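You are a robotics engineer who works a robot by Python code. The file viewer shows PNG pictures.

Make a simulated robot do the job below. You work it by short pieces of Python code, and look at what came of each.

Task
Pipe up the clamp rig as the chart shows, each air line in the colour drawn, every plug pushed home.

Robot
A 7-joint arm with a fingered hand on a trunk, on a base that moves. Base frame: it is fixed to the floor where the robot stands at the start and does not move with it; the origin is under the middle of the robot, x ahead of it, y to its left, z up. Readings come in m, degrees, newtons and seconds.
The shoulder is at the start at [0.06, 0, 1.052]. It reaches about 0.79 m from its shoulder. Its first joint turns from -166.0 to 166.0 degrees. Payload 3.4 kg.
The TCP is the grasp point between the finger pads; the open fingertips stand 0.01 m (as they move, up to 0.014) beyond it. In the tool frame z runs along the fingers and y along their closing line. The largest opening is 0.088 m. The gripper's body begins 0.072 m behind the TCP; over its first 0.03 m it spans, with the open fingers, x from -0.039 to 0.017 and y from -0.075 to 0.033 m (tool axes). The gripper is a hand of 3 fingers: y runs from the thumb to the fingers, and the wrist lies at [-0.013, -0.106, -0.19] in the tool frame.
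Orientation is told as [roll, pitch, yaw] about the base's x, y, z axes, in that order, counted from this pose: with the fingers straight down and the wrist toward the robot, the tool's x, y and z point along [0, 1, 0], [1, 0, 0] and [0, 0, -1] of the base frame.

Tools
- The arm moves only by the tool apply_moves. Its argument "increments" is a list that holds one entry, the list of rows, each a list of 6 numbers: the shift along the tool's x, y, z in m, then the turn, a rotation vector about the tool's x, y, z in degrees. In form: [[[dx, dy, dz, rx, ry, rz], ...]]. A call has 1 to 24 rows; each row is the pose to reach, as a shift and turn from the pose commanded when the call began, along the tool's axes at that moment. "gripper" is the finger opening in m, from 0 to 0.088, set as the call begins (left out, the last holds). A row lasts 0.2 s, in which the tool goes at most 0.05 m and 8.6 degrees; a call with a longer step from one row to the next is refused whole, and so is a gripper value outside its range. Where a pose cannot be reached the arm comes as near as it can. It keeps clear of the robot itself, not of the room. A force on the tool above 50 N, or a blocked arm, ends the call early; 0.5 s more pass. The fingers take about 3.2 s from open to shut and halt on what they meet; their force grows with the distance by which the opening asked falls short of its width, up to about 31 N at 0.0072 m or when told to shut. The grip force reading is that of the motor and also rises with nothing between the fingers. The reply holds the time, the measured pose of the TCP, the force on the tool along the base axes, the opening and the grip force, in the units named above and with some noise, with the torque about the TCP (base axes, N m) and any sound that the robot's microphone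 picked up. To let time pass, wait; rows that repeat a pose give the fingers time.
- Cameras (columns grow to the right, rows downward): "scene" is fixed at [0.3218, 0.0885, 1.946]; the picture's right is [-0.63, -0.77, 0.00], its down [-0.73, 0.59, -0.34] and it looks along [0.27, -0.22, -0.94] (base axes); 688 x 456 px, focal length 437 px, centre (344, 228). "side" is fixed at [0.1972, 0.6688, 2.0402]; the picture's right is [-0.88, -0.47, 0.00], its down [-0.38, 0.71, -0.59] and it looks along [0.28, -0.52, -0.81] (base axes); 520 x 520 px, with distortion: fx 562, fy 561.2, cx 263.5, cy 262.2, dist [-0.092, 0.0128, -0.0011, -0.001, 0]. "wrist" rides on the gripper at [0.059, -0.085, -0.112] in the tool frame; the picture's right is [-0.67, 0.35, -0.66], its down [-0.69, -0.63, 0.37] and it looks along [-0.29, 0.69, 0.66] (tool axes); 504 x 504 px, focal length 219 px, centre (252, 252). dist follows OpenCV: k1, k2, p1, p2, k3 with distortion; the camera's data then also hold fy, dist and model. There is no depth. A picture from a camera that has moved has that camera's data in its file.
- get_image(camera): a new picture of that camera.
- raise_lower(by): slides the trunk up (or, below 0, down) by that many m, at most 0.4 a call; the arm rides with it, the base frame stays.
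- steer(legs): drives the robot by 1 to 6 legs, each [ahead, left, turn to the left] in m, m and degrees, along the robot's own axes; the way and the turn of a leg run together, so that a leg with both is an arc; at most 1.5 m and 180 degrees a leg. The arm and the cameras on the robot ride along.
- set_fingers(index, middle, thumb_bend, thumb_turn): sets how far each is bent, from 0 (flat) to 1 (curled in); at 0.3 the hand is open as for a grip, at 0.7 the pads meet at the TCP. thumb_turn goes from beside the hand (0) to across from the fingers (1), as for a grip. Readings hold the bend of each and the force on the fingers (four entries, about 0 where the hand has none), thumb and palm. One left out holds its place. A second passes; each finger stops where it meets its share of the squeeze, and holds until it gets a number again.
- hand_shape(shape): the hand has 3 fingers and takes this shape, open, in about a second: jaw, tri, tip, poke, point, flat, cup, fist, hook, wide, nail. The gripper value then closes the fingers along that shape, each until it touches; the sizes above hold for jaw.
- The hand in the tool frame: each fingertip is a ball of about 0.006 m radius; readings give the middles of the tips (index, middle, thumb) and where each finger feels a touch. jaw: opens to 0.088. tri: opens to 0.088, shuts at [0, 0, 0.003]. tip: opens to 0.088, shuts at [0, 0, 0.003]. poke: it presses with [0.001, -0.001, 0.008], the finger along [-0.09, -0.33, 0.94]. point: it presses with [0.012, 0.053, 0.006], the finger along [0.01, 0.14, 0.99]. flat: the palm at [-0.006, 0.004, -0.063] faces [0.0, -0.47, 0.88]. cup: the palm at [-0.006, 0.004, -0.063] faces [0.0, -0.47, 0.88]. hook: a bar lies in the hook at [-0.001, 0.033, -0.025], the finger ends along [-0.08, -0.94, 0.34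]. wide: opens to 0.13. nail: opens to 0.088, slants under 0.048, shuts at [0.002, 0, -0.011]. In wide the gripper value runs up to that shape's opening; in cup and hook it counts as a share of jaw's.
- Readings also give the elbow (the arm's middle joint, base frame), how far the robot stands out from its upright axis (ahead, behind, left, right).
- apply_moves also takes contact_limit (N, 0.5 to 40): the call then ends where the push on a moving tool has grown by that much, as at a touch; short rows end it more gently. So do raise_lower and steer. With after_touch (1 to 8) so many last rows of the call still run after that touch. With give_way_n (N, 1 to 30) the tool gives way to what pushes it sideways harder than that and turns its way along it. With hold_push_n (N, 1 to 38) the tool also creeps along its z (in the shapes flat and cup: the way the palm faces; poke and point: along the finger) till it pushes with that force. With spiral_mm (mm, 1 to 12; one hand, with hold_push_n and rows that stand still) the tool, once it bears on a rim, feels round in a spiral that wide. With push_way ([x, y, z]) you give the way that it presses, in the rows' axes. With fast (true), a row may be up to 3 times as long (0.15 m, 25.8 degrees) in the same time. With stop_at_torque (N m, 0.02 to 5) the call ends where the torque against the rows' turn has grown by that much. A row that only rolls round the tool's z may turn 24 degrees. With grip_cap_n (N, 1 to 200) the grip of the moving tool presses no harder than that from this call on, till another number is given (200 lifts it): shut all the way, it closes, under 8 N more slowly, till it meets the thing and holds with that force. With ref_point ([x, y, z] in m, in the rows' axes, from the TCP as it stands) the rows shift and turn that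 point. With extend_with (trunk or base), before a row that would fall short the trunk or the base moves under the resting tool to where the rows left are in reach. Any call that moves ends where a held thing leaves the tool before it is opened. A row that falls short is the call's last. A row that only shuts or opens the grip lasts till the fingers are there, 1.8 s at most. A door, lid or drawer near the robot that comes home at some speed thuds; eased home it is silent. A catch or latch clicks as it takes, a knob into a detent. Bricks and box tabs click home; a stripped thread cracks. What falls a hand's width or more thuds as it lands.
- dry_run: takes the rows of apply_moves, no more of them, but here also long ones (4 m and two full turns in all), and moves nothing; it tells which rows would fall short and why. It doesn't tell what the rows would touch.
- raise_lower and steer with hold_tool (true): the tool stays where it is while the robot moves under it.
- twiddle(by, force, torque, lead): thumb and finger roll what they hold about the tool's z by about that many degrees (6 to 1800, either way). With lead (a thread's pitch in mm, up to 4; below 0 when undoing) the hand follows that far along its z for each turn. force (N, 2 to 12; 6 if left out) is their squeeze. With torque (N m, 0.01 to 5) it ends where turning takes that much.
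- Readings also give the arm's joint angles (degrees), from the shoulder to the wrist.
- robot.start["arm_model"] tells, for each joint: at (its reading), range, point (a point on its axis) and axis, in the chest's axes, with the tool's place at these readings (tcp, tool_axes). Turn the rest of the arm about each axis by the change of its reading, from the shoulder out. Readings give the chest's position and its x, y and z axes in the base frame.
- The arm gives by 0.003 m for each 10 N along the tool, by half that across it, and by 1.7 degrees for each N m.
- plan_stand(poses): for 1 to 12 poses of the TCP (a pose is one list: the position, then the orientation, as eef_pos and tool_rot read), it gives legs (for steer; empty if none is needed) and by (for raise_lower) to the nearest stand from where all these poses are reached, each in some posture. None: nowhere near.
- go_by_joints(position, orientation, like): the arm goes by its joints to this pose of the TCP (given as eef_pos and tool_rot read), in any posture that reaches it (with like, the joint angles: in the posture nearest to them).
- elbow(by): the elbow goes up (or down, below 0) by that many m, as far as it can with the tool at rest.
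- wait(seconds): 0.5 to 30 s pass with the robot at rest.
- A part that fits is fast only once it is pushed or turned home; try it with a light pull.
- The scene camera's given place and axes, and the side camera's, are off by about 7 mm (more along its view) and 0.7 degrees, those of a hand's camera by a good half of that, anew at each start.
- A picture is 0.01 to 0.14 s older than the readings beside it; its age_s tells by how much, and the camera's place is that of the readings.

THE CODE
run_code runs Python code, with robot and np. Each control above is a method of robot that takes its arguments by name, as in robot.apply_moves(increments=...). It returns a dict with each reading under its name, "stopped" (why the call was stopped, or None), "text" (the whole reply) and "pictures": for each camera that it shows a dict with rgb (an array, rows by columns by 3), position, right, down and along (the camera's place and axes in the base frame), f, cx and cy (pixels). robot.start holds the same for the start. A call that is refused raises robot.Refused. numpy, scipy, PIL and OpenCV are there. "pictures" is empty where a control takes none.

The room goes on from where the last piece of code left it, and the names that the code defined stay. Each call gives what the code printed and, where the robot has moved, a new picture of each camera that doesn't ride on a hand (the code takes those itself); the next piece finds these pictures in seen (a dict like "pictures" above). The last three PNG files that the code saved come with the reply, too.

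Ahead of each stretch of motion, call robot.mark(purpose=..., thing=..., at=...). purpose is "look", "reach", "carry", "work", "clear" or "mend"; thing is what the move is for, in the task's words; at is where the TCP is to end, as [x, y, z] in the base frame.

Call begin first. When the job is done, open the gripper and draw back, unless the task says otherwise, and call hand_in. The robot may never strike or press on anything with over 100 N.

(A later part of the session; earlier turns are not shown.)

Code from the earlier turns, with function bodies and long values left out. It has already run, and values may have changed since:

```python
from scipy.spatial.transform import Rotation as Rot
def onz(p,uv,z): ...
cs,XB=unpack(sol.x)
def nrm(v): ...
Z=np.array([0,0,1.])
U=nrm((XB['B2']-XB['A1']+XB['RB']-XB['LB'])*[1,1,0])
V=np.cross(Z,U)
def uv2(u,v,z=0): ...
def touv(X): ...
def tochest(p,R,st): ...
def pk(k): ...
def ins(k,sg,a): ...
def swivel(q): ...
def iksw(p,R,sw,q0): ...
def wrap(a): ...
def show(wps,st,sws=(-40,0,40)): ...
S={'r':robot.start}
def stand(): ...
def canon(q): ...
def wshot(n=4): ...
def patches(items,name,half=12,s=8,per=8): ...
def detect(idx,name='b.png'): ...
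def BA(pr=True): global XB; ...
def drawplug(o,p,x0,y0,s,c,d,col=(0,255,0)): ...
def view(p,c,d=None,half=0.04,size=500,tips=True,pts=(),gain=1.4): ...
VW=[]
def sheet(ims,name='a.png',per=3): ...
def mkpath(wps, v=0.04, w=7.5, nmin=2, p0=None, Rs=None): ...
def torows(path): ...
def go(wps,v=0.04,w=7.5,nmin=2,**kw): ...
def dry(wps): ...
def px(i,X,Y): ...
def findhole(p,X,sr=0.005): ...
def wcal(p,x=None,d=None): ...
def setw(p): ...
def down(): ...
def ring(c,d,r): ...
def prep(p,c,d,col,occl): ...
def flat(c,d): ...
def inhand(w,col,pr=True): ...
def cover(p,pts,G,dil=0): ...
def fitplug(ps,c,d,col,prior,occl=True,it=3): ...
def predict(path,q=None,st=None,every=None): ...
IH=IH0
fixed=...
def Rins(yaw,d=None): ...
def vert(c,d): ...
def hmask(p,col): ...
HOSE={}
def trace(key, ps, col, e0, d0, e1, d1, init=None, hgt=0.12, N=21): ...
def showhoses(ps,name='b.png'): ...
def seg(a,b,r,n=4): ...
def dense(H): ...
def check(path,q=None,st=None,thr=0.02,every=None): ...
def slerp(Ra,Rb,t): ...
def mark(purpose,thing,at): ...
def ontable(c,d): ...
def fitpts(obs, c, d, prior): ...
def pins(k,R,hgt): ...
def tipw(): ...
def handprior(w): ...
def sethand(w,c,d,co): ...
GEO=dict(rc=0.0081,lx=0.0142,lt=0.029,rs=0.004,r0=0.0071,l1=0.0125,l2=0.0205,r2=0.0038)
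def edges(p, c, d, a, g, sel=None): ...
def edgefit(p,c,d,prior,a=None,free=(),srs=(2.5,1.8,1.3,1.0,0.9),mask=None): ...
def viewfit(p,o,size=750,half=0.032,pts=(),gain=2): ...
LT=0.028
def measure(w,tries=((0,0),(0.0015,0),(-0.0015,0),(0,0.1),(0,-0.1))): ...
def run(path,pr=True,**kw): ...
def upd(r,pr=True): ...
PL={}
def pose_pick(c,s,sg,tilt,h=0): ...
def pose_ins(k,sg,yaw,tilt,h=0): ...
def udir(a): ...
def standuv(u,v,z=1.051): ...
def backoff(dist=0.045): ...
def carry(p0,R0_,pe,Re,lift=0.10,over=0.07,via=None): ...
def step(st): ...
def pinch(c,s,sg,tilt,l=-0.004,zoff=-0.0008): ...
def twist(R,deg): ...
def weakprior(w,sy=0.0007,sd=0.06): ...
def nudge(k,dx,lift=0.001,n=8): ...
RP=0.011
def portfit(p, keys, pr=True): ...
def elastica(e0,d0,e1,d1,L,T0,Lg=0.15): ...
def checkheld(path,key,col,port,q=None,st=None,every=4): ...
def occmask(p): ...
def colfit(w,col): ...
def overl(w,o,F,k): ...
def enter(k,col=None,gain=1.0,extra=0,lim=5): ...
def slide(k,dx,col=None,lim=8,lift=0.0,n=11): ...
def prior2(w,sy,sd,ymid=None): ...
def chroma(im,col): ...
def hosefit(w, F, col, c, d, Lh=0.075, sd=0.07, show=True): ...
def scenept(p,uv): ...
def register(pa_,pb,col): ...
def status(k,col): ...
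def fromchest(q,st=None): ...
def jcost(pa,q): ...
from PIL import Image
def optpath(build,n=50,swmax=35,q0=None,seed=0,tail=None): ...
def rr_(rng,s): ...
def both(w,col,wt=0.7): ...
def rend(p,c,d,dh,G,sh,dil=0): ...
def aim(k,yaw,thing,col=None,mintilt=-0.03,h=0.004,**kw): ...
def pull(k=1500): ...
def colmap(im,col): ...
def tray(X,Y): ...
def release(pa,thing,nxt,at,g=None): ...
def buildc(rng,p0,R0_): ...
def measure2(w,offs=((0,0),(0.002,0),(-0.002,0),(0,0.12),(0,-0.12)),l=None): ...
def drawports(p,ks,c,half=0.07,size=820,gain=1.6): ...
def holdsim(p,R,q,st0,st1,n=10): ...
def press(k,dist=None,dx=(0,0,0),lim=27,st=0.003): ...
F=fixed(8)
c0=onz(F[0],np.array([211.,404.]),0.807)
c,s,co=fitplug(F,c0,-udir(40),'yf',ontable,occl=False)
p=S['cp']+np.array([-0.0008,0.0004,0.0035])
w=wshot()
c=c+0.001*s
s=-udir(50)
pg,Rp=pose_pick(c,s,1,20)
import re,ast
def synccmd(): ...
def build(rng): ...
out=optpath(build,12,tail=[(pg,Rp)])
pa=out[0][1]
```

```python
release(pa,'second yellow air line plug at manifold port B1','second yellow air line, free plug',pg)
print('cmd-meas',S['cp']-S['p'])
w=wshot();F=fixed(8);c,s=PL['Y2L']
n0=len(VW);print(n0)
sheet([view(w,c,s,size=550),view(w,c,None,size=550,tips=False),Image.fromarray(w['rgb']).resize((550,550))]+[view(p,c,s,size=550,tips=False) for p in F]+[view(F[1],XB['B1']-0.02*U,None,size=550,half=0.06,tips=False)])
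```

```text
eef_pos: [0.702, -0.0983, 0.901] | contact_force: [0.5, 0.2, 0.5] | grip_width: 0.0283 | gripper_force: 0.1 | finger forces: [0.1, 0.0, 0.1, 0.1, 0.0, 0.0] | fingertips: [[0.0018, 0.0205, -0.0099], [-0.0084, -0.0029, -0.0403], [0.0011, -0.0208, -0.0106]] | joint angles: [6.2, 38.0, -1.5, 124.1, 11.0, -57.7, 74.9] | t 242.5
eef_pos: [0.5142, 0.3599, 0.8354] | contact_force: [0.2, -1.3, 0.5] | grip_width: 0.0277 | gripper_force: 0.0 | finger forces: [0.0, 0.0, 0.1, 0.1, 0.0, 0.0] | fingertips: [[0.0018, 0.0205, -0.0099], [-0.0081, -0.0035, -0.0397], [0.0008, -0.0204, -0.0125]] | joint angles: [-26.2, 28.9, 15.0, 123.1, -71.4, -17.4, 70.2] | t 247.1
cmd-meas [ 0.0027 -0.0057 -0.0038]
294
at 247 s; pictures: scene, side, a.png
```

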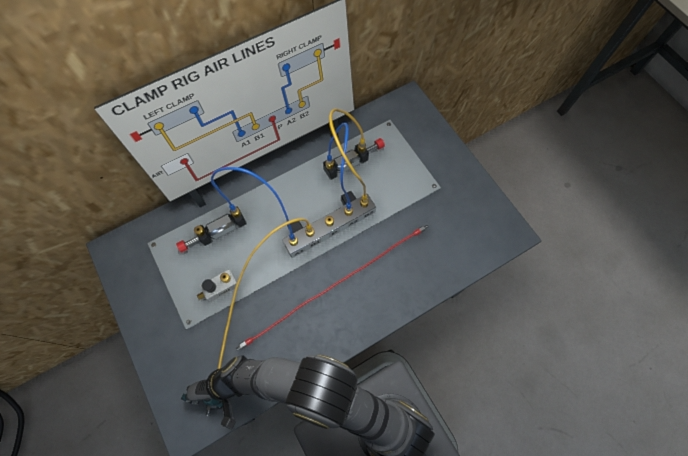

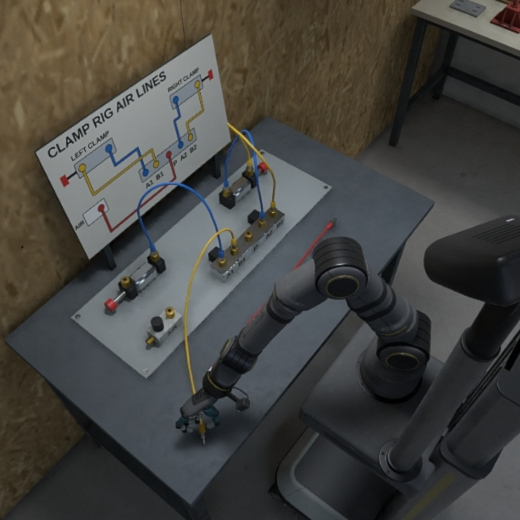

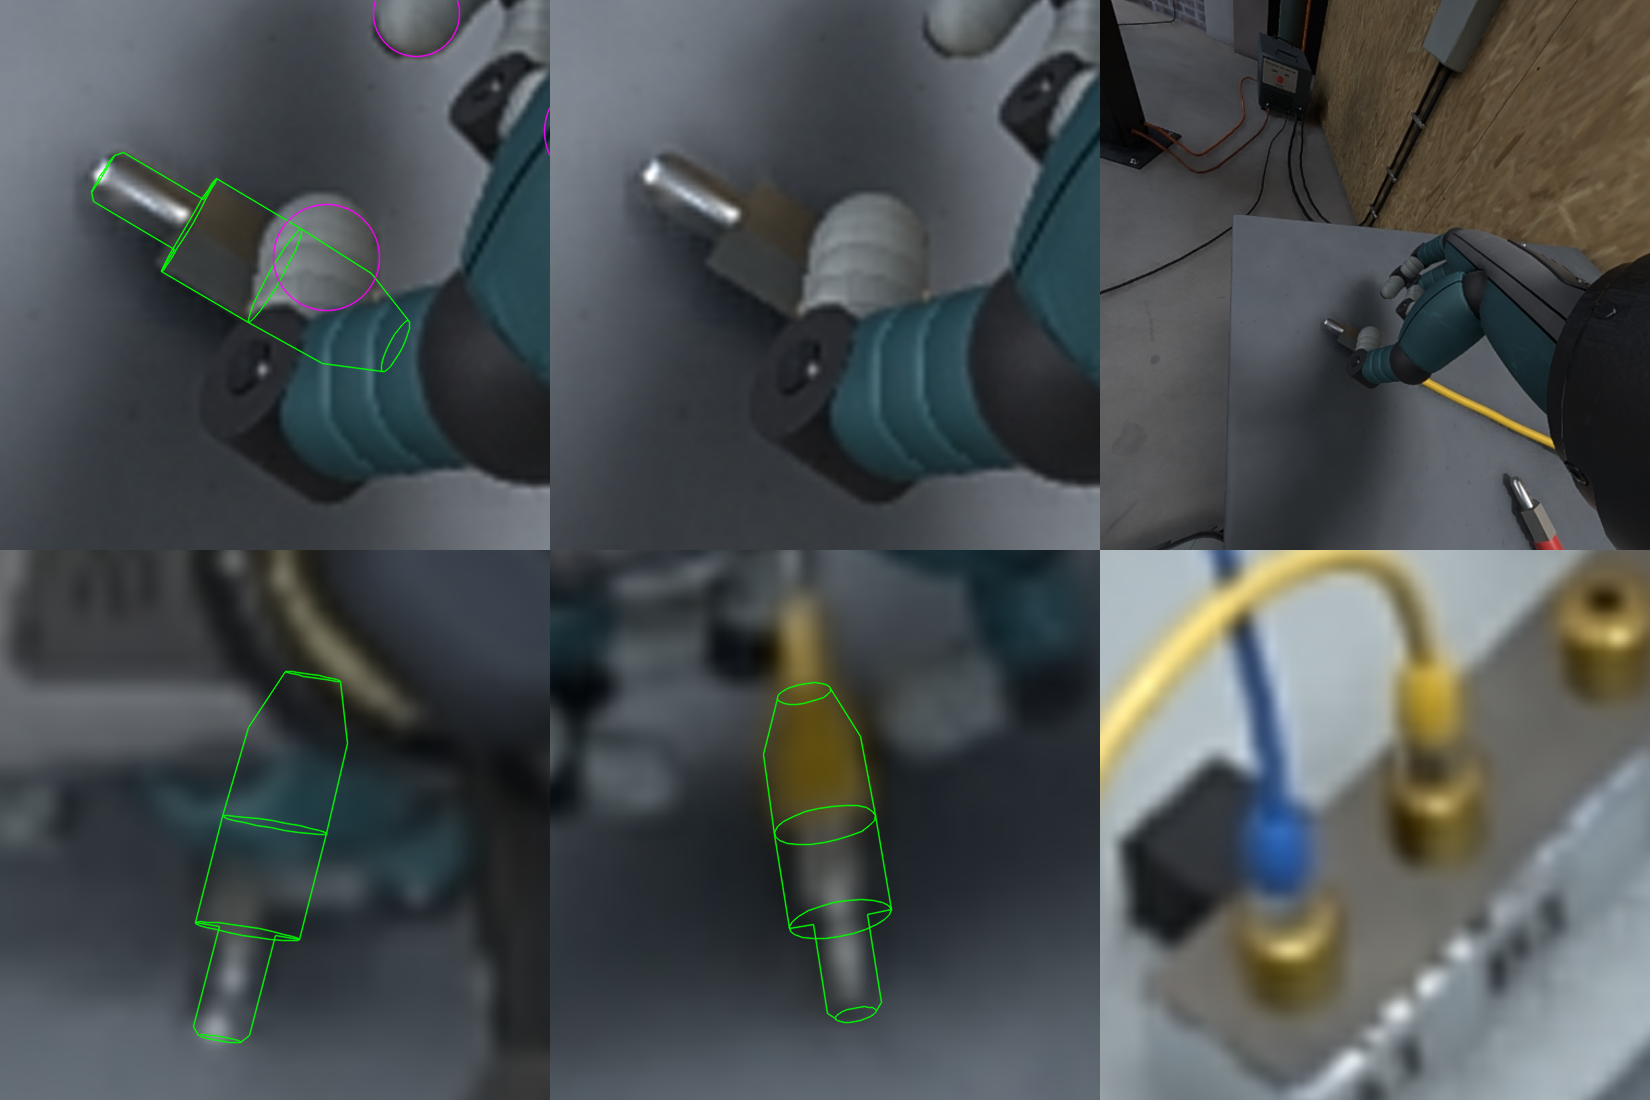

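```python
print(np.degrees(Rot.from_matrix(S['cR']@S['R'].T).as_rotvec()))
S['cR']=S['R'].copy();synccmd()
r=pinch(c,s,1,20,l=-0.007)
w=wshot();o=measure2(w,l=0.007)
sheet([viewfit(w,o,size=600,gain=1.6),view(w,o['c'],None,size=600,tips=True,gain=1.6)],per=2)
H2=HOSE.pop('Y2')
def buildc(rng):
    p0,R0_=S['cp'],S['cR']
    yaw=rng.uniform(-8,0);Ri=Rins(yaw);p_=pins('LB',Ri,0.018);A,a=rr_(rng,4);B,b=rr_(rng,3)
    wps=[(p0+0.06*Z,slerp(R0_,Ri,0.05)),(uv2(-0.42,-0.1,0.97),A@slerp(R0_,Ri,0.45)),(uv2(-0.33,0.09,0.985),B@slerp(R0_,Ri,0.88)),(p_+0.035*Z,Ri),(p_,Ri)]
    return [(p0+0.001*Z,R0_),(p0+0.005*Z,R0_)]+mkpath(wps,v=0.035,w=6.8,p0=p0+0.005*Z,Rs=R0_),(round(yaw,1),a,b)
o3=optpath(buildc,10)
pa=o3[0][1];check(pa+[(pa[-1][0]-0.045*Z,pa[-1][1])],every=3,thr=0.05)
HOSE['Y2']=H2
P=checkheld(pa,'Y2','y','B1');print(np.array([touv(x) for x in P[::8]]))
```

```text
[-0.2285 -0.1944 -0.0014]
cmd est change [0.0002 0.0003 0.0036] vs meas [ 0.0029 -0.0054 -0.0002]
eef_pos: [0.5198, 0.3534, 0.7966] | contact_force: [-0.4, 0.0, -0.2] | grip_width: 0.0277 | gripper_force: 0.1 | finger forces: [0.7, 0.1, 0.0, 0.0, 0.0, 0.0] | fingertips: [[0.0018, 0.0205, -0.0099], [-0.0081, -0.0035, -0.0397], [0.0008, -0.0204, -0.0125]] | touch: [[-0.0034, 0.0166, -0.0052], -, -] | joint angles: [-28.9, 36.4, 10.4, 121.0, -60.3, -21.4, 57.0] | t 248.5
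eef_pos: [0.5196, 0.3532, 0.7964] | contact_force: [0.6, 0.2, -0.2] | mean force: [-0.03, 0.07, 0.22] | grip_width: 0.0101 | gripper_force: 9.9 | finger forces: [7.1, 0.0, 0.0, 0.0, 7.2, 0.0] | fingertips: [[0.0035, 0.0101, -0.0108], [-0.0071, -0.0038, -0.0446], [0.0016, -0.0133, -0.0117]] | touch: [[0.0033, 0.0056, -0.0114], -, [0.0028, -0.0093, -0.0108]] | joint angles: [-29.0, 36.4, 10.4, 121.0, -60.3, -21.4, 57.0] | t 250.1
tips z [0.8078 0.8079]
['31.5', '21.6', '21.9', '27.0', '17.9']
in hand c [ 0.0106 -0.0034 -0.0118] d [ 0.9514 -0.0438  0.3047] tilt 17.7 pinch at -0.0076 axis off [ 0.0008 -0.0015 -0.0028] cost 31.5 | world d [-0.6803  0.7316  0.0442] tip [0.4941 0.3759 0.8123]
fits ['31.5:-0.14', '31.2:-0.14', '31.4:-0.14', '28.3:-0.09', '31.2:-0.14', '31.7:-0.14']
in hand c [ 0.0106 -0.0034 -0.0118] d [ 0.9515 -0.0437  0.3044] tilt 17.7 pinch at -0.0076 axis off [ 0.0008 -0.0015 -0.0028] cost 31.7 | world d [-0.6802  0.7317  0.0445] tip [0.4941 0.3759 0.8124]
3102 n20 (-2.5, array([ 1., -4., -1.]), array([-0.,  2.,  1.])) [-23.  60. -21.  72. -41. -42. -30.] sw 18 mm 58 dq 14
3135 n21 (-4.4, array([ 3., -5., -3.]), array([-1., -4.,  5.])) [-28.  61. -28.  73. -36. -42. -28.] sw 24 mm 57 dq 13
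3218 n21 (-1.3, array([ 1., -5., -0.]), array([ 2., -4.,  1.])) [-23.  60. -22.  71. -42. -43. -29.] sw 19 mm 58 dq 13
3684 n20 (-3.2, array([ 3.,  1., -1.]), array([4., 6., 5.])) [-11.  57.  -2.  72. -45. -35. -42.] sw 2 mm 61 dq 16
 row 2 [-28.  33.  12. 122. -63. -19.  59.] elbow z 1.25 sw -6
 row 5 [-25.  18.  14. 123. -80. -10.  67.] elbow z 1.29 sw -4
 row 8 [-27.  14.   7. 119. -72.  -8.  41.] elbow z 1.30 sw -2
 row 11 [-34.  19.  -9. 112. -56. -15.   7.] elbow z 1.29 sw 3
 row 14 [-31.  32. -18.  99. -53. -28. -11.] elbow z 1.26 sw 9
 row 17 [-24.  53. -22.  77. -45. -40. -26.] elbow z 1.18 sw 17
 row 20 [-22.  66. -21.  69. -36. -44. -34.] elbow z 1.13 sw 19
 err 0.000 margin 23 maxdq 14 | table/thumb -4@0; table/index -4@0; pLB/thumb 3@20; pLB/index 6@20; table/middle 11@0; pLB/middle 18@20; lcl/thumb 20@20; lcl/index 24@20; table/cam 28@20; air/cam 32@20; pLB/palm 32@20; table/palm 38@0; lcl/middle 41@20; lcl/palm 42@20; pAIR/wrist 43@20; pAIR/cam 45@20; pLA/thumb 48@20
1:p30,B1=-1,top0.97,v0.00 3:p31,B1=-4,top0.98,v0.02 5:p31,B1=6,top0.99,v0.06 7:p32,B1=15,top1.02,v0.09 9:p32,B1=23,top1.05,v0.11 11:p32,B1=13,top1.08,v0.13 13:p32,B1=4,top1.11,v0.14 15:p31,B1=27,top1.14,v0.13 17:p30,B1=35,top1.15,v0.14 19:p30,B1=29,top1.14,v0.15
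[[-0.0599  0.0003  0.9025]
 [-0.0601  0.0004  0.9593]
 [-0.0665  0.0042  1.0156]
 [-0.0852  0.0153  1.0679]
 [-0.1181  0.0348  1.1093]
 [-0.1622  0.0609  1.1326]
 [-0.2106  0.0896  1.1328]
 [-0.2548  0.1158  1.11  ]
 [-0.2878  0.1353  1.0688]
 [-0.3065  0.1463  1.0166]
 [-0.3127  0.15    0.9604]]
at 250 s; pictures: scene, side, a.png
```

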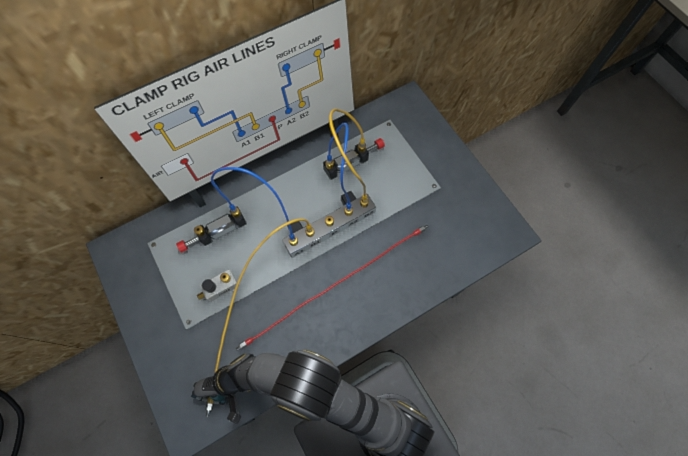

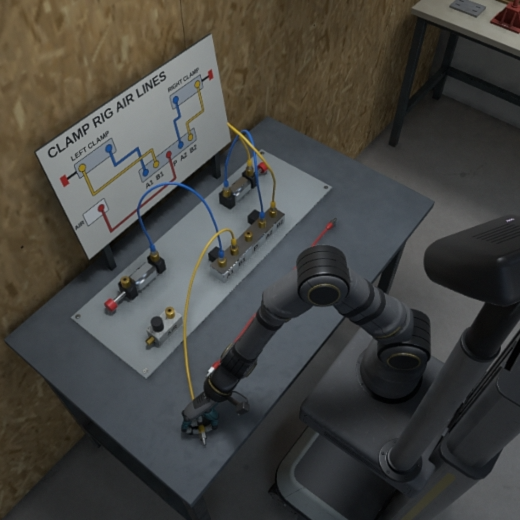

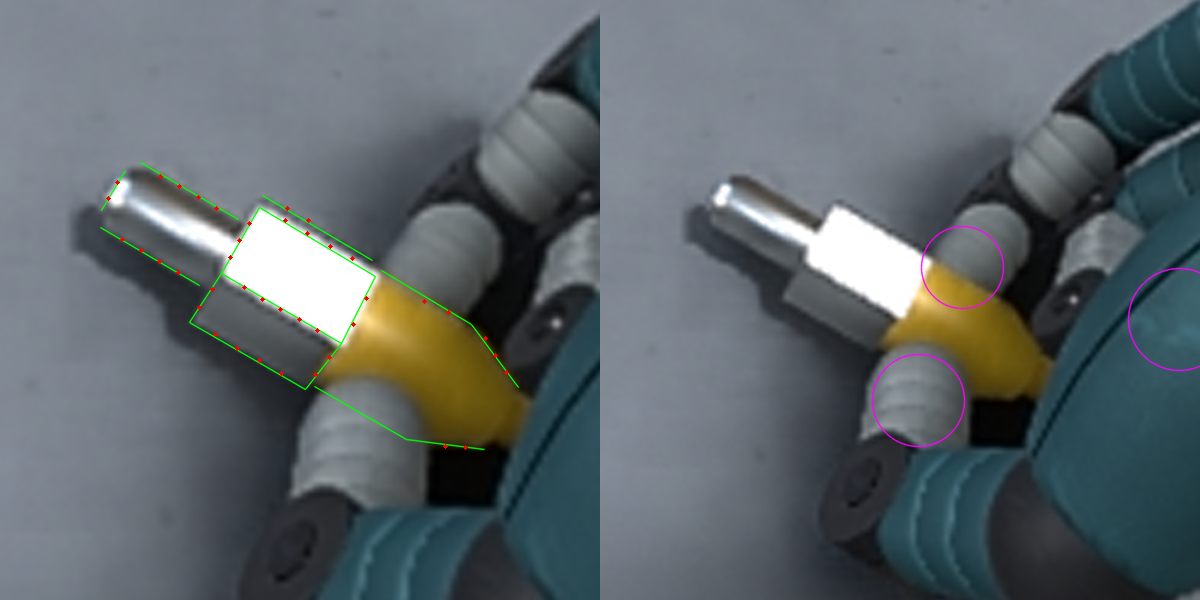

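```python
yaw=o3[0][2][0];H2=HOSE.pop('Y2')
print('cmd-meas',S['cp']-S['p'])
mark('carry','second yellow air line plug to left clamp port B',pa[-1][0])
run(pa,gripper=0.0,grip_cap_n=200)
F=fixed(8);w=wshot();o=measure2(w);print('tip error',tipw()-XB['LB'],'cmd-meas',S['cp']-S['p']);synccmd()
x=portfit(w,['LB'])
sheet([viewfit(w,o,size=820,half=0.045,pts=[XB['LB']],gain=1.5),drawports(w,['LB','LA','AIR'],XB['LB'])],per=2)
```

```text
cmd-meas [-0.0001 -0.002  -0.0006]
eef_pos: [0.8961, 0.1292, 0.9222] | contact_force: [-0.5, -0.7, 0.0] | grip_width: 0.0055 | gripper_force: 30.9 | finger forces: [27.8, 0.0, 0.1, 0.0, 27.9, 0.0] | fingertips: [[0.0031, 0.0078, -0.0102], [-0.0063, -0.0021, -0.0486], [0.0041, -0.0108, -0.0127]] | touch: [[0.0033, 0.0063, -0.0109], -, [0.004, -0.0088, -0.0124]] | joint angles: [-21.9, 60.2, -20.2, 71.1, -41.1, -42.0, -30.6] | t 254.6
['23.6', '23.5', '29.6', '29.0', '30.2']
in hand c [ 0.0112 -0.0017 -0.0112] d [0.9636 0.0147 0.2671] tilt 15.5 pinch at -0.0074 axis off [ 0.0005 -0.0003 -0.0017] cost 30.2 | world d [-0.0247  0.0653 -0.9976] tip [0.8814 0.1328 0.8869]
fits ['29.7:-0.13', '29.6:-0.10', '29.5:-0.10', '28.9:-0.13', '28.9:-0.13', '29.4:-0.10']
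in hand c [ 0.0112 -0.0017 -0.0112] d [0.9639 0.0118 0.2659] tilt 15.4 pinch at -0.0074 axis off [ 0.0005 -0.0003 -0.0017] cost 29.7 | world d [-0.0266  0.0627 -0.9977] tip [0.8813 0.1327 0.8869]
in hand c [ 0.0112 -0.0017 -0.0112] d [0.9636 0.0147 0.2671] tilt 15.5 pinch at -0.0074 axis off [ 0.0005 -0.0003 -0.0017] cost 30.2 | world d [-0.0247  0.0653 -0.9976] tip [0.8814 0.1328 0.8869]
tip error [0.0003 0.0056 0.014 ] cmd-meas [-0.0003 -0.0022  0.0034]
cmd est change [ 0.0002 -0.0001 -0.0008] vs meas [-0.0001 -0.0023  0.0026]
LB dist 0.141 lateral 0.0023 radius 0.0114
ports appear shifted by [-0.0009  0.0021] yaw 4.6793273681710805e-18 res [-0.  0.]
at 255 s; pictures: scene, side, a.png
```

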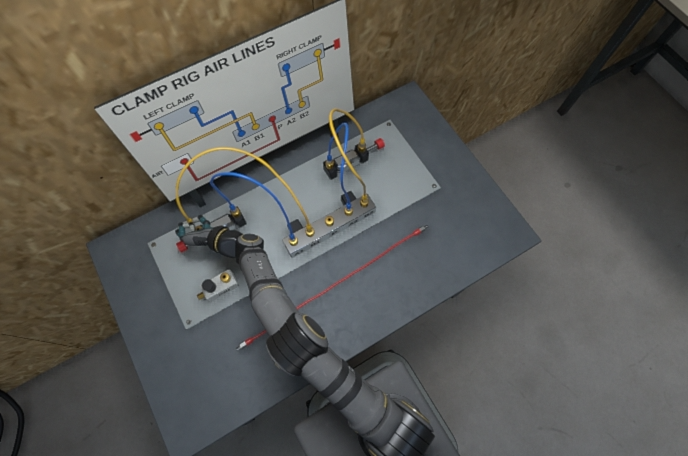

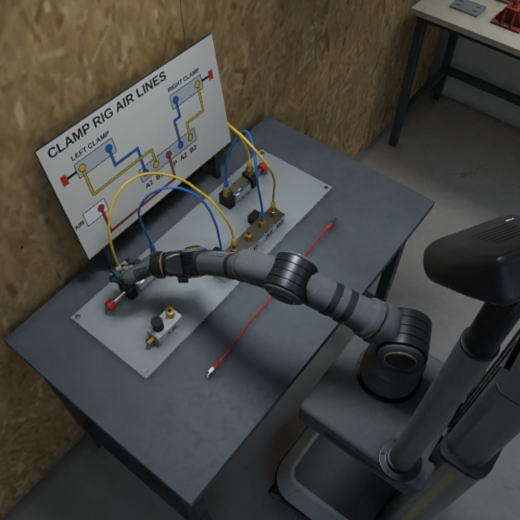

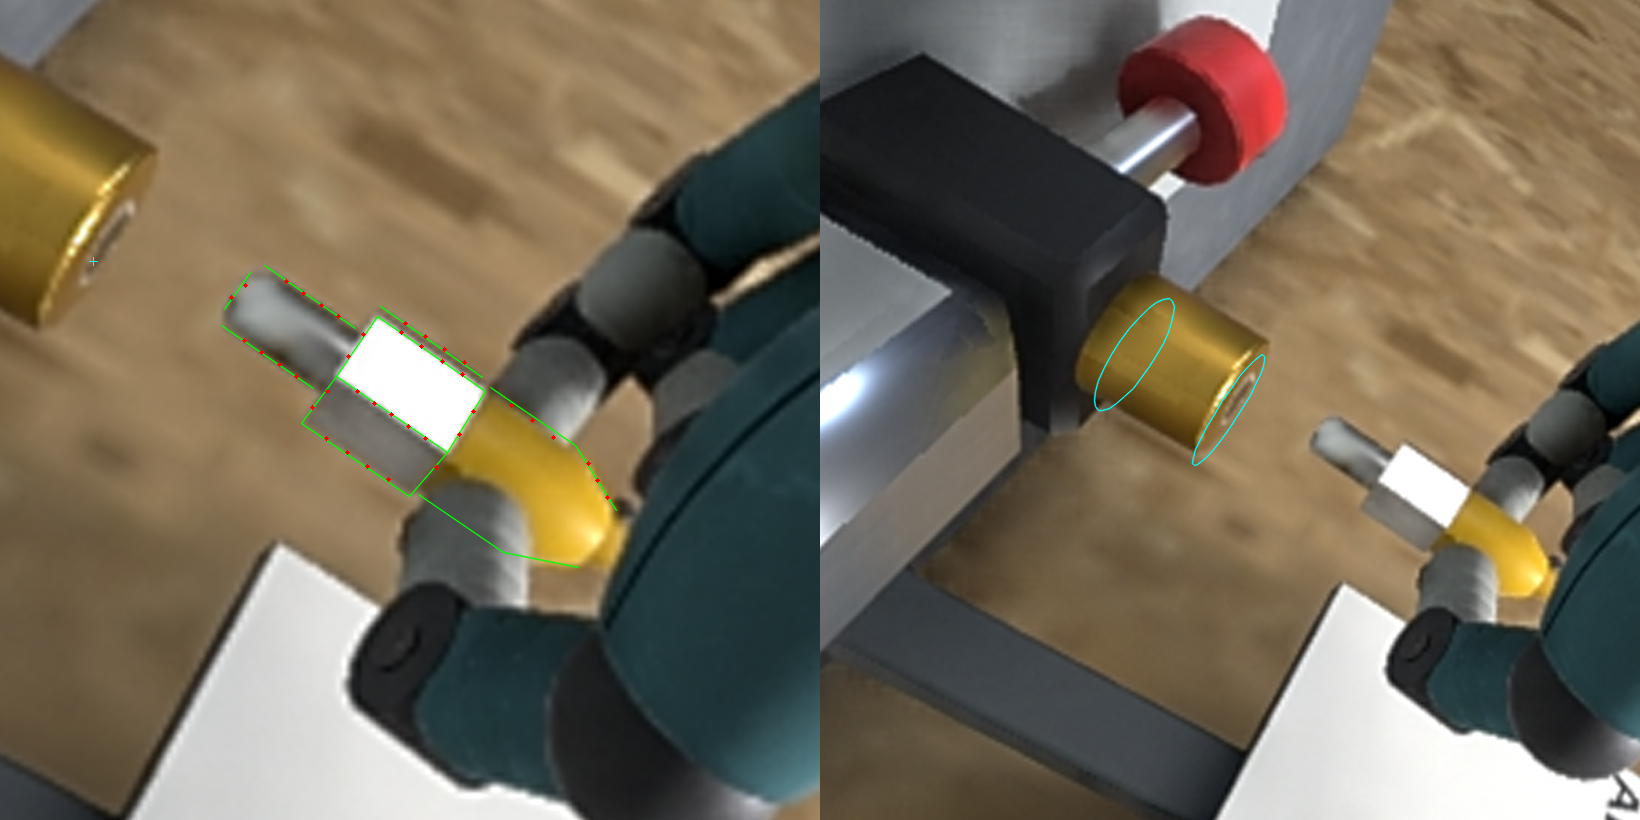

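```python
IHa=dict(IH)
w,o,F=aim('LB',yaw,'second yellow air line plug into left clamp port B')
def laterr(w,k):
    x=portfit(w,[k]);vd=nrm((XB[k]-w['C'])*[1,1,0]);n=np.cross(Z,vd);e=tipw()-XB[k]
    lat=e@n-x[:2]@n[:2];ec=e+S['cp']-S['p'];print('vd',vd,'lateral %.4f | depth meas %.4f cmd %.4f | height meas %.4f cmd %.4f'%(lat,e@vd,ec@vd,e[2],ec[2]));return vd,n,lat
vd,n,lat=laterr(w,'LB')
sheet([viewfit(w,o,size=820,half=0.04,pts=[XB['LB']],gain=1.5),view(w,XB['LB'],None,size=820,half=0.025,tips=False,gain=1.5)],per=2)
```

```text
row 2 [-22.  65. -21.  70. -37. -44. -38.] elbow z 1.13 sw 19
 err 0.000 margin 53 maxdq 4 | pLB/index 10@2; pLB/thumb 11@2
eef_pos: [0.8949, 0.1258, 0.9127] | contact_force: [-0.2, 0.3, -0.7] | grip_width: 0.0056 | gripper_force: 31.0 | finger forces: [27.7, 0.0, 0.0, 0.0, 27.6, 0.0] | fingertips: [[0.0031, 0.0078, -0.0102], [-0.0063, -0.0021, -0.0486], [0.0041, -0.0108, -0.0127]] | touch: [[0.0032, 0.0059, -0.0112], -, [0.0027, -0.0086, -0.0108]] | joint angles: [-22.5, 61.5, -21.1, 71.8, -39.2, -43.4, -35.6] | t 256.3
fits ['31.8:-0.13', '31.7:-0.12', '31.2:-0.09', '31.2:-0.09', '31.3:-0.09', '31.7:-0.12']
in hand c [ 0.0112 -0.0017 -0.0112] d [0.9628 0.0149 0.2698] tilt 15.7 pinch at -0.0074 axis off [ 0.0005 -0.0004 -0.0017] cost 31.8 | world d [ 0.0056  0.0051 -1.    ] tip [0.8812 0.127  0.8769]
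tip error [ 0.0002 -0.0002  0.0039] cmd-meas [-0.      0.0001  0.    ]
LB dist 0.143 lateral 0.0005 radius 0.0114
ports appear shifted by [-0.0002  0.0004] yaw 6.818881664398398e-19 res [0. 0.]
vd [ 0.8938  0.4485 -0.    ] lateral -0.0007 | depth meas 0.0001 cmd 0.0001 | height meas 0.0039 cmd 0.0040
at 257 s; pictures: scene, side, a.png
```

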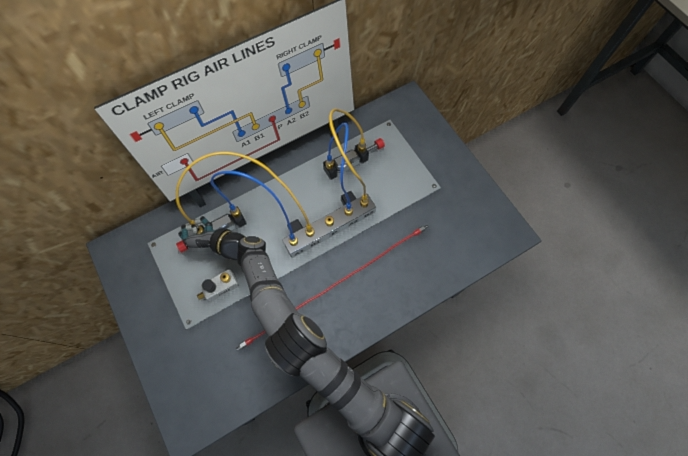

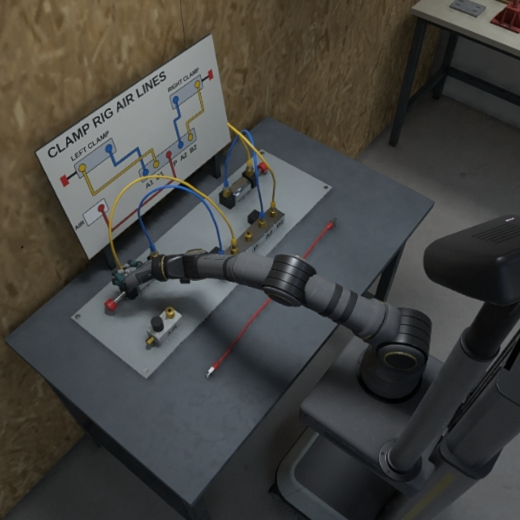

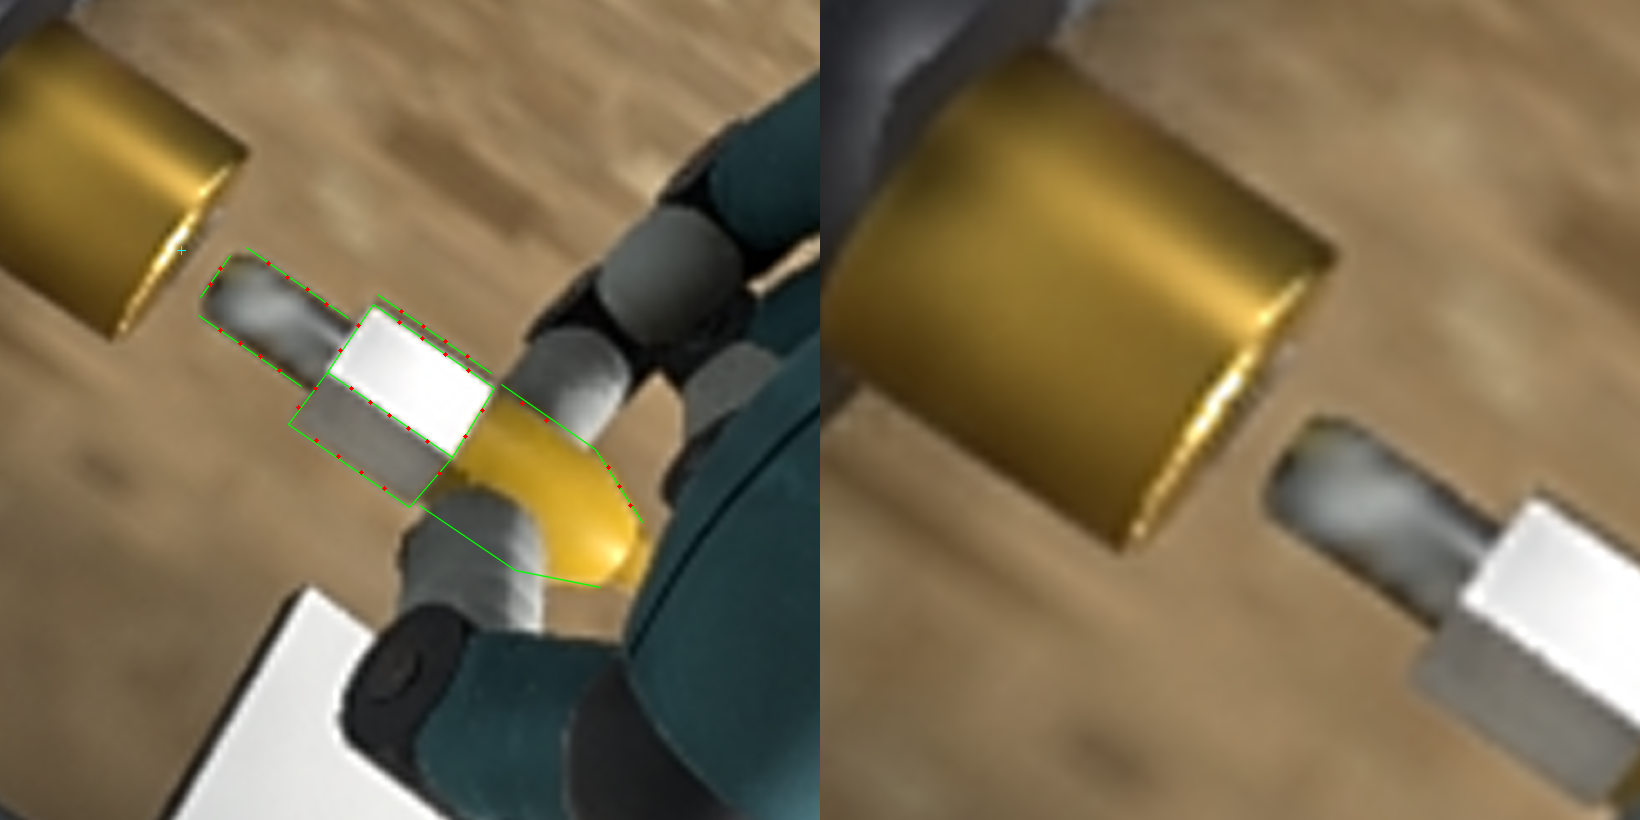

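```python
ex=-lat*n+0.0006*vd;IHa=dict(IH)
p=S['cp'].copy()
run([(p+ex*min(1,i/2)-0.00125*i*Z,S['cR']) for i in range(1,10)],contact_limit=5)
print('rigid tip',tipw()-XB['LB'])
F=fixed(8);w=wshot();o=measure(w);print('tip error',tipw()-XB['LB']);IH.update(IHa)
sheet([viewfit(w,o,size=700,half=0.04,pts=[XB['LB']],gain=1.5),view(w,XB['LB'],None,size=700,half=0.03,tips=False,gain=1.7)],per=2)
```

```text
eef_pos: [0.8966, 0.1279, 0.9069] | contact_force: [0.7, 0.2, 0.6] | grip_width: 0.0055 | gripper_force: 31.0 | finger forces: [29.6, 0.1, 0.0, 0.0, 29.6, 0.1] | fingertips: [[0.0031, 0.0078, -0.0102], [-0.0063, -0.0021, -0.0486], [0.0003, -0.0108, -0.0115]] | touch: [[0.0034, 0.0064, -0.0111], -, [0.0016, -0.0081, -0.0118]] | joint angles: [-22.4, 62.6, -20.8, 70.7, -38.8, -43.2, -35.8] | stopped in row 8: the force on the tool changed by as much as was asked; the commanded pose now lies on the row's line, as far along as the tool got | t 258.9
rigid tip [ 0.0018  0.0021 -0.0018]
fits ['33.2:-0.29', '37.1:-0.21', '33.2:-0.30', '36.2:-0.18', '37.3:-0.21', '37.1:-0.21']
in hand c [ 0.0096 -0.0028 -0.0109] d [ 0.9459 -0.1475  0.2889] tilt 16.8 pinch at -0.0076 axis off [ 0.0007 -0.0001 -0.0022] cost 37.3 | world d [-0.0085 -0.156  -0.9877] tip [0.883  0.1235 0.873 ]
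tip error [ 0.002  -0.0037  0.    ]
at 259 s; pictures: scene, side, a.png
```

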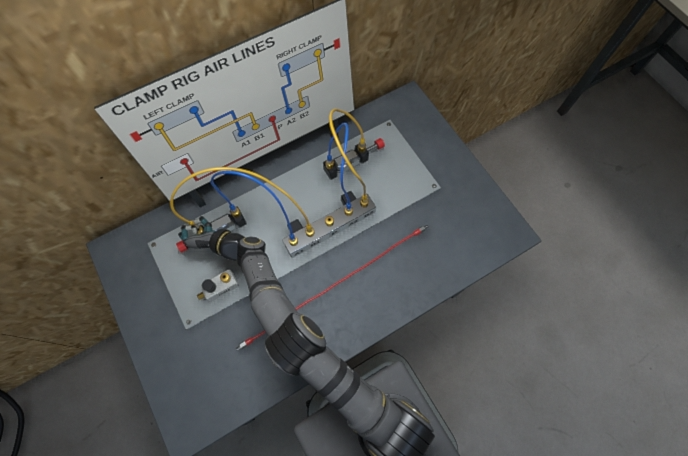

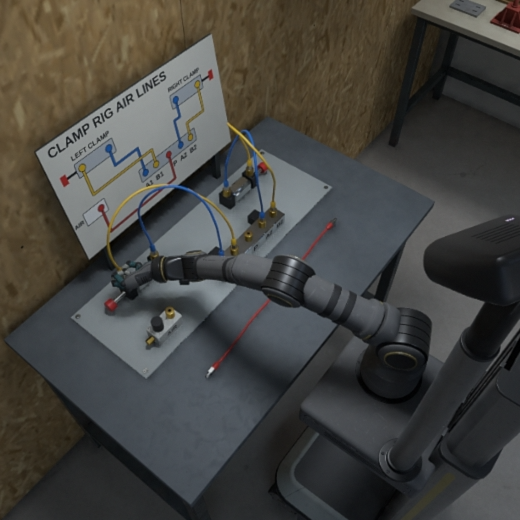

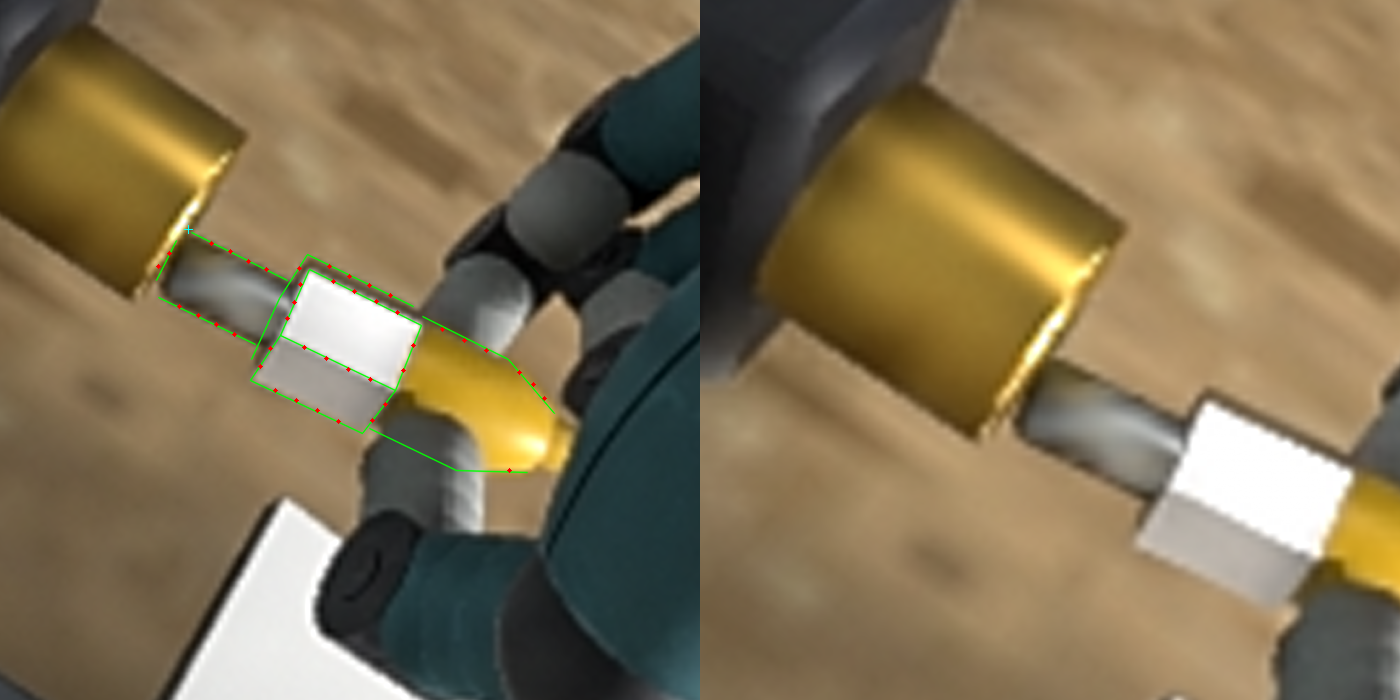

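```python
w=wshot(16);synccmd()
IH.update(c=w['tR'].T@(o['c']-w['tp']),d=w['tR'].T@o['d'])
x=portfit(w,['LB','LA'])
print(GEO,RP,w['C']-XB['LB'],touv(w['C']))
om=occmask(w)
for pr_,nm in ((weakprior(w),'weak'),(weakprior(w,0.01,1),'none'),(weakprior(w,0.0003,0.02),'strong')):
    o2=edgefit(w,o['c'],o['d'],pr_,o['a'],mask=om);e=o2['c']+LT*o2['d']-XB['LB'];print(nm,'%.1f'%o2['score'],w['tR'].T@o2['d'],'depth %.4f lat %.4f'%(e@vd,e@n), 'c depth %.4f'%((o2['c']-XB['LB'])@vd))
sheet([Image.fromarray(w['rgb']).resize((820,820)),drawports(w,['LB','LA','AIR'],XB['LA'],half=0.05)],per=2)
```

```text
cmd est change [-0.0021 -0.0006  0.0009] vs meas [-0.0021 -0.0006  0.0009]
LB dist 0.141 lateral 0.0013 radius 0.0113
LA dist 0.116 lateral 0.0024 radius 0.0097
ports appear shifted by [0.0013 0.0021] yaw -2.078415919548473e-18 res [-0.  0. -0.]
{'rc': 0.0081, 'lx': 0.014, 'lt': 0.028, 'rs': 0.004, 'r0': 0.0071, 'l1': 0.0125, 'l2': 0.0205, 'r2': 0.0038} 0.011 [-0.1266 -0.0619  0.0069] [-0.2307  0.0356  0.8799]
weak 37.1 [ 0.9462 -0.1494  0.2869] depth 0.0000 lat -0.0042 c depth 0.0023
none 38.2 [ 0.9453 -0.1465  0.2914] depth -0.0005 lat -0.0042 c depth 0.0016
strong 35.3 [ 0.94   -0.1292  0.3158] depth 0.0020 lat -0.0042 c depth 0.0032
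at 259 s; pictures: scene, side, a.png
```

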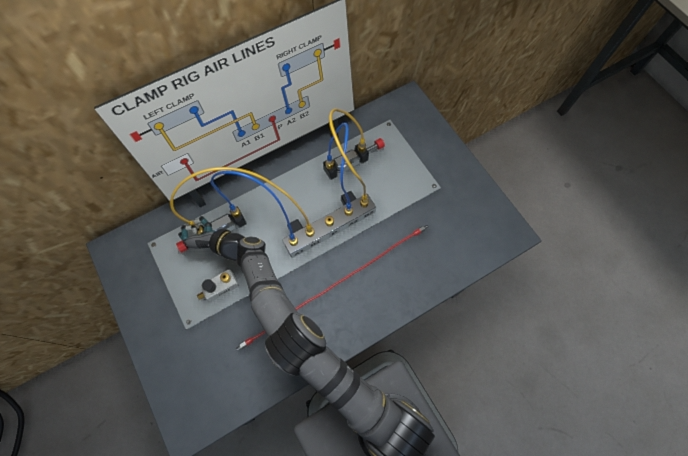

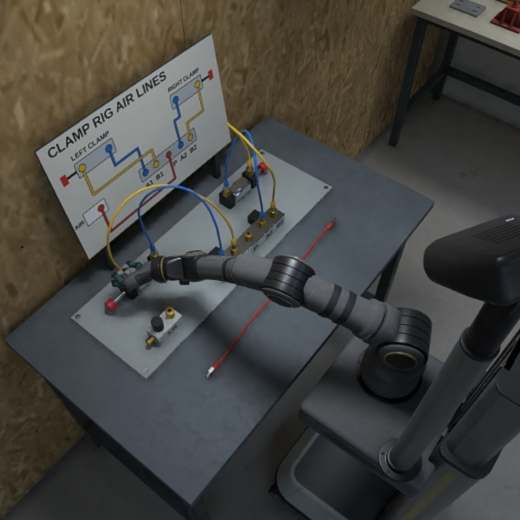

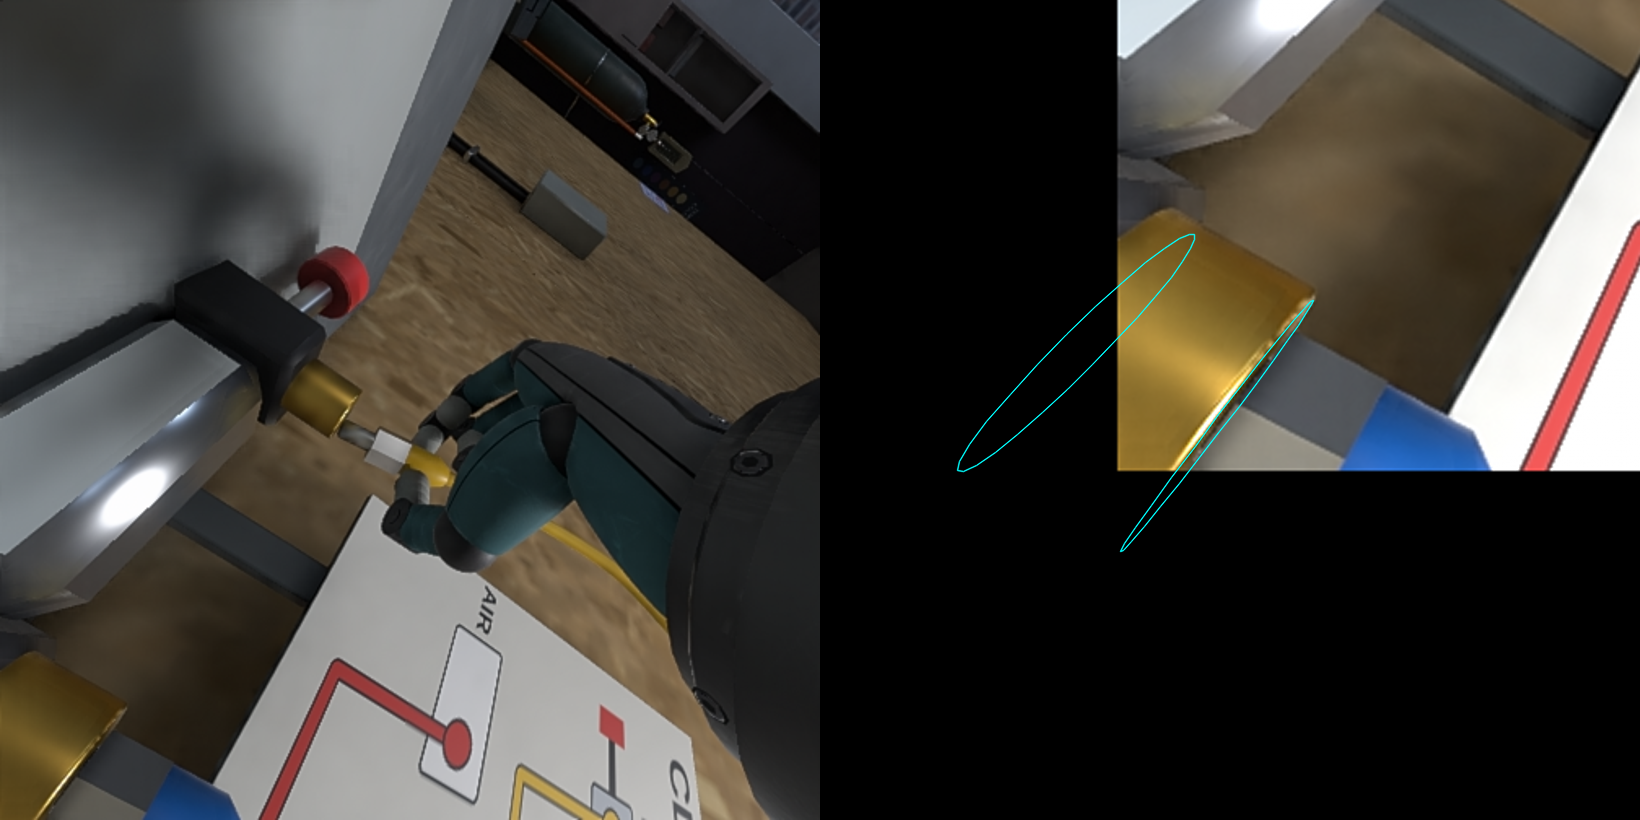

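```python
tp=IH['c']+LT*IH['d'];T=S['cp']+S['cR']@tp
dw=S['cR']@IH['d'];ax=np.cross(dw,-Z);R=Rot.from_rotvec(0.8*ax).as_matrix()@S['cR']
T2=T+0.0055*n-0.0002*vd+0.002*Z;p=T2-R@tp
check([(p,R),(p-0.03*Z,R)],thr=0.03)
mark('mend','second yellow air line plug: right it over left clamp port B',p)
Rm=slerp(S['cR'],R,0.5)
run([(S['cp']+0.002*Z,S['cR']),((T+0.002*Z+T2)/2-Rm@tp,Rm),(p,R),(p,R)])
F=fixed(8);w=wshot(8);o=measure(w);vd,n,lat=laterr(w,'LB');x=portfit(w,['LB','LA']);IHa=dict(IH)
sheet([viewfit(w,o,size=700,half=0.04,pts=[XB['LB']],gain=1.5),view(w,XB['LB'],None,size=700,half=0.03,tips=False,gain=1.7)],per=2)
```

```text
row 1 [-20.  67. -18.  70. -35. -48. -36.] elbow z 1.12 sw 17
 err 0.000 margin 51 maxdq 5 | pLB/thumb 1@1; pLB/index 6@1; lcl/thumb 16@1; pLB/middle 18@1; table/cam 18@1; lcl/index 25@1
eef_pos: [0.8929, 0.1286, 0.9096] | contact_force: [0.5, 0.3, -0.8] | grip_width: 0.0058 | gripper_force: 30.8 | finger forces: [28.3, 0.0, 0.0, 0.1, 28.3, 0.0] | fingertips: [[0.0031, 0.0078, -0.0102], [-0.0063, -0.0021, -0.0486], [0.0008, -0.011, -0.0128]] | touch: [[0.0028, 0.0062, -0.0105], -, [0.0002, -0.008, -0.0113]] | joint angles: [-20.6, 62.5, -18.6, 71.6, -37.0, -47.1, -33.5] | t 260.3
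fits ['36.3:-0.19', '36.1:-0.19', '31.3:-0.33', '36.4:-0.19', '36.3:-0.19', '36.4:-0.18']
in hand c [ 0.0095 -0.0025 -0.0103] d [ 0.9494 -0.1032  0.2968] tilt 17.3 pinch at -0.0076 axis off [ 0.0003 -0.0001 -0.0011] cost 36.4 | world d [ 0.0137  0.0092 -0.9999] tip [0.8805 0.1297 0.8752]
LB dist 0.142 lateral 0.0012 radius 0.0114
ports appear shifted by [-0.0005  0.0011] yaw 2.579730419124232e-18 res [-0.  0.]
vd [ 0.9154  0.4024 -0.    ] lateral 0.0013 | depth meas 0.0006 cmd -0.0009 | height meas 0.0022 cmd 0.0028
LB dist 0.142 lateral 0.0012 radius 0.0114
LA dist 0.121 lateral 0.0021 radius 0.0094
ports appear shifted by [0.0011 0.0018] yaw 1.1397695037766306e-17 res [0. 0. 0.]
at 261 s; pictures: scene, side, a.png
```

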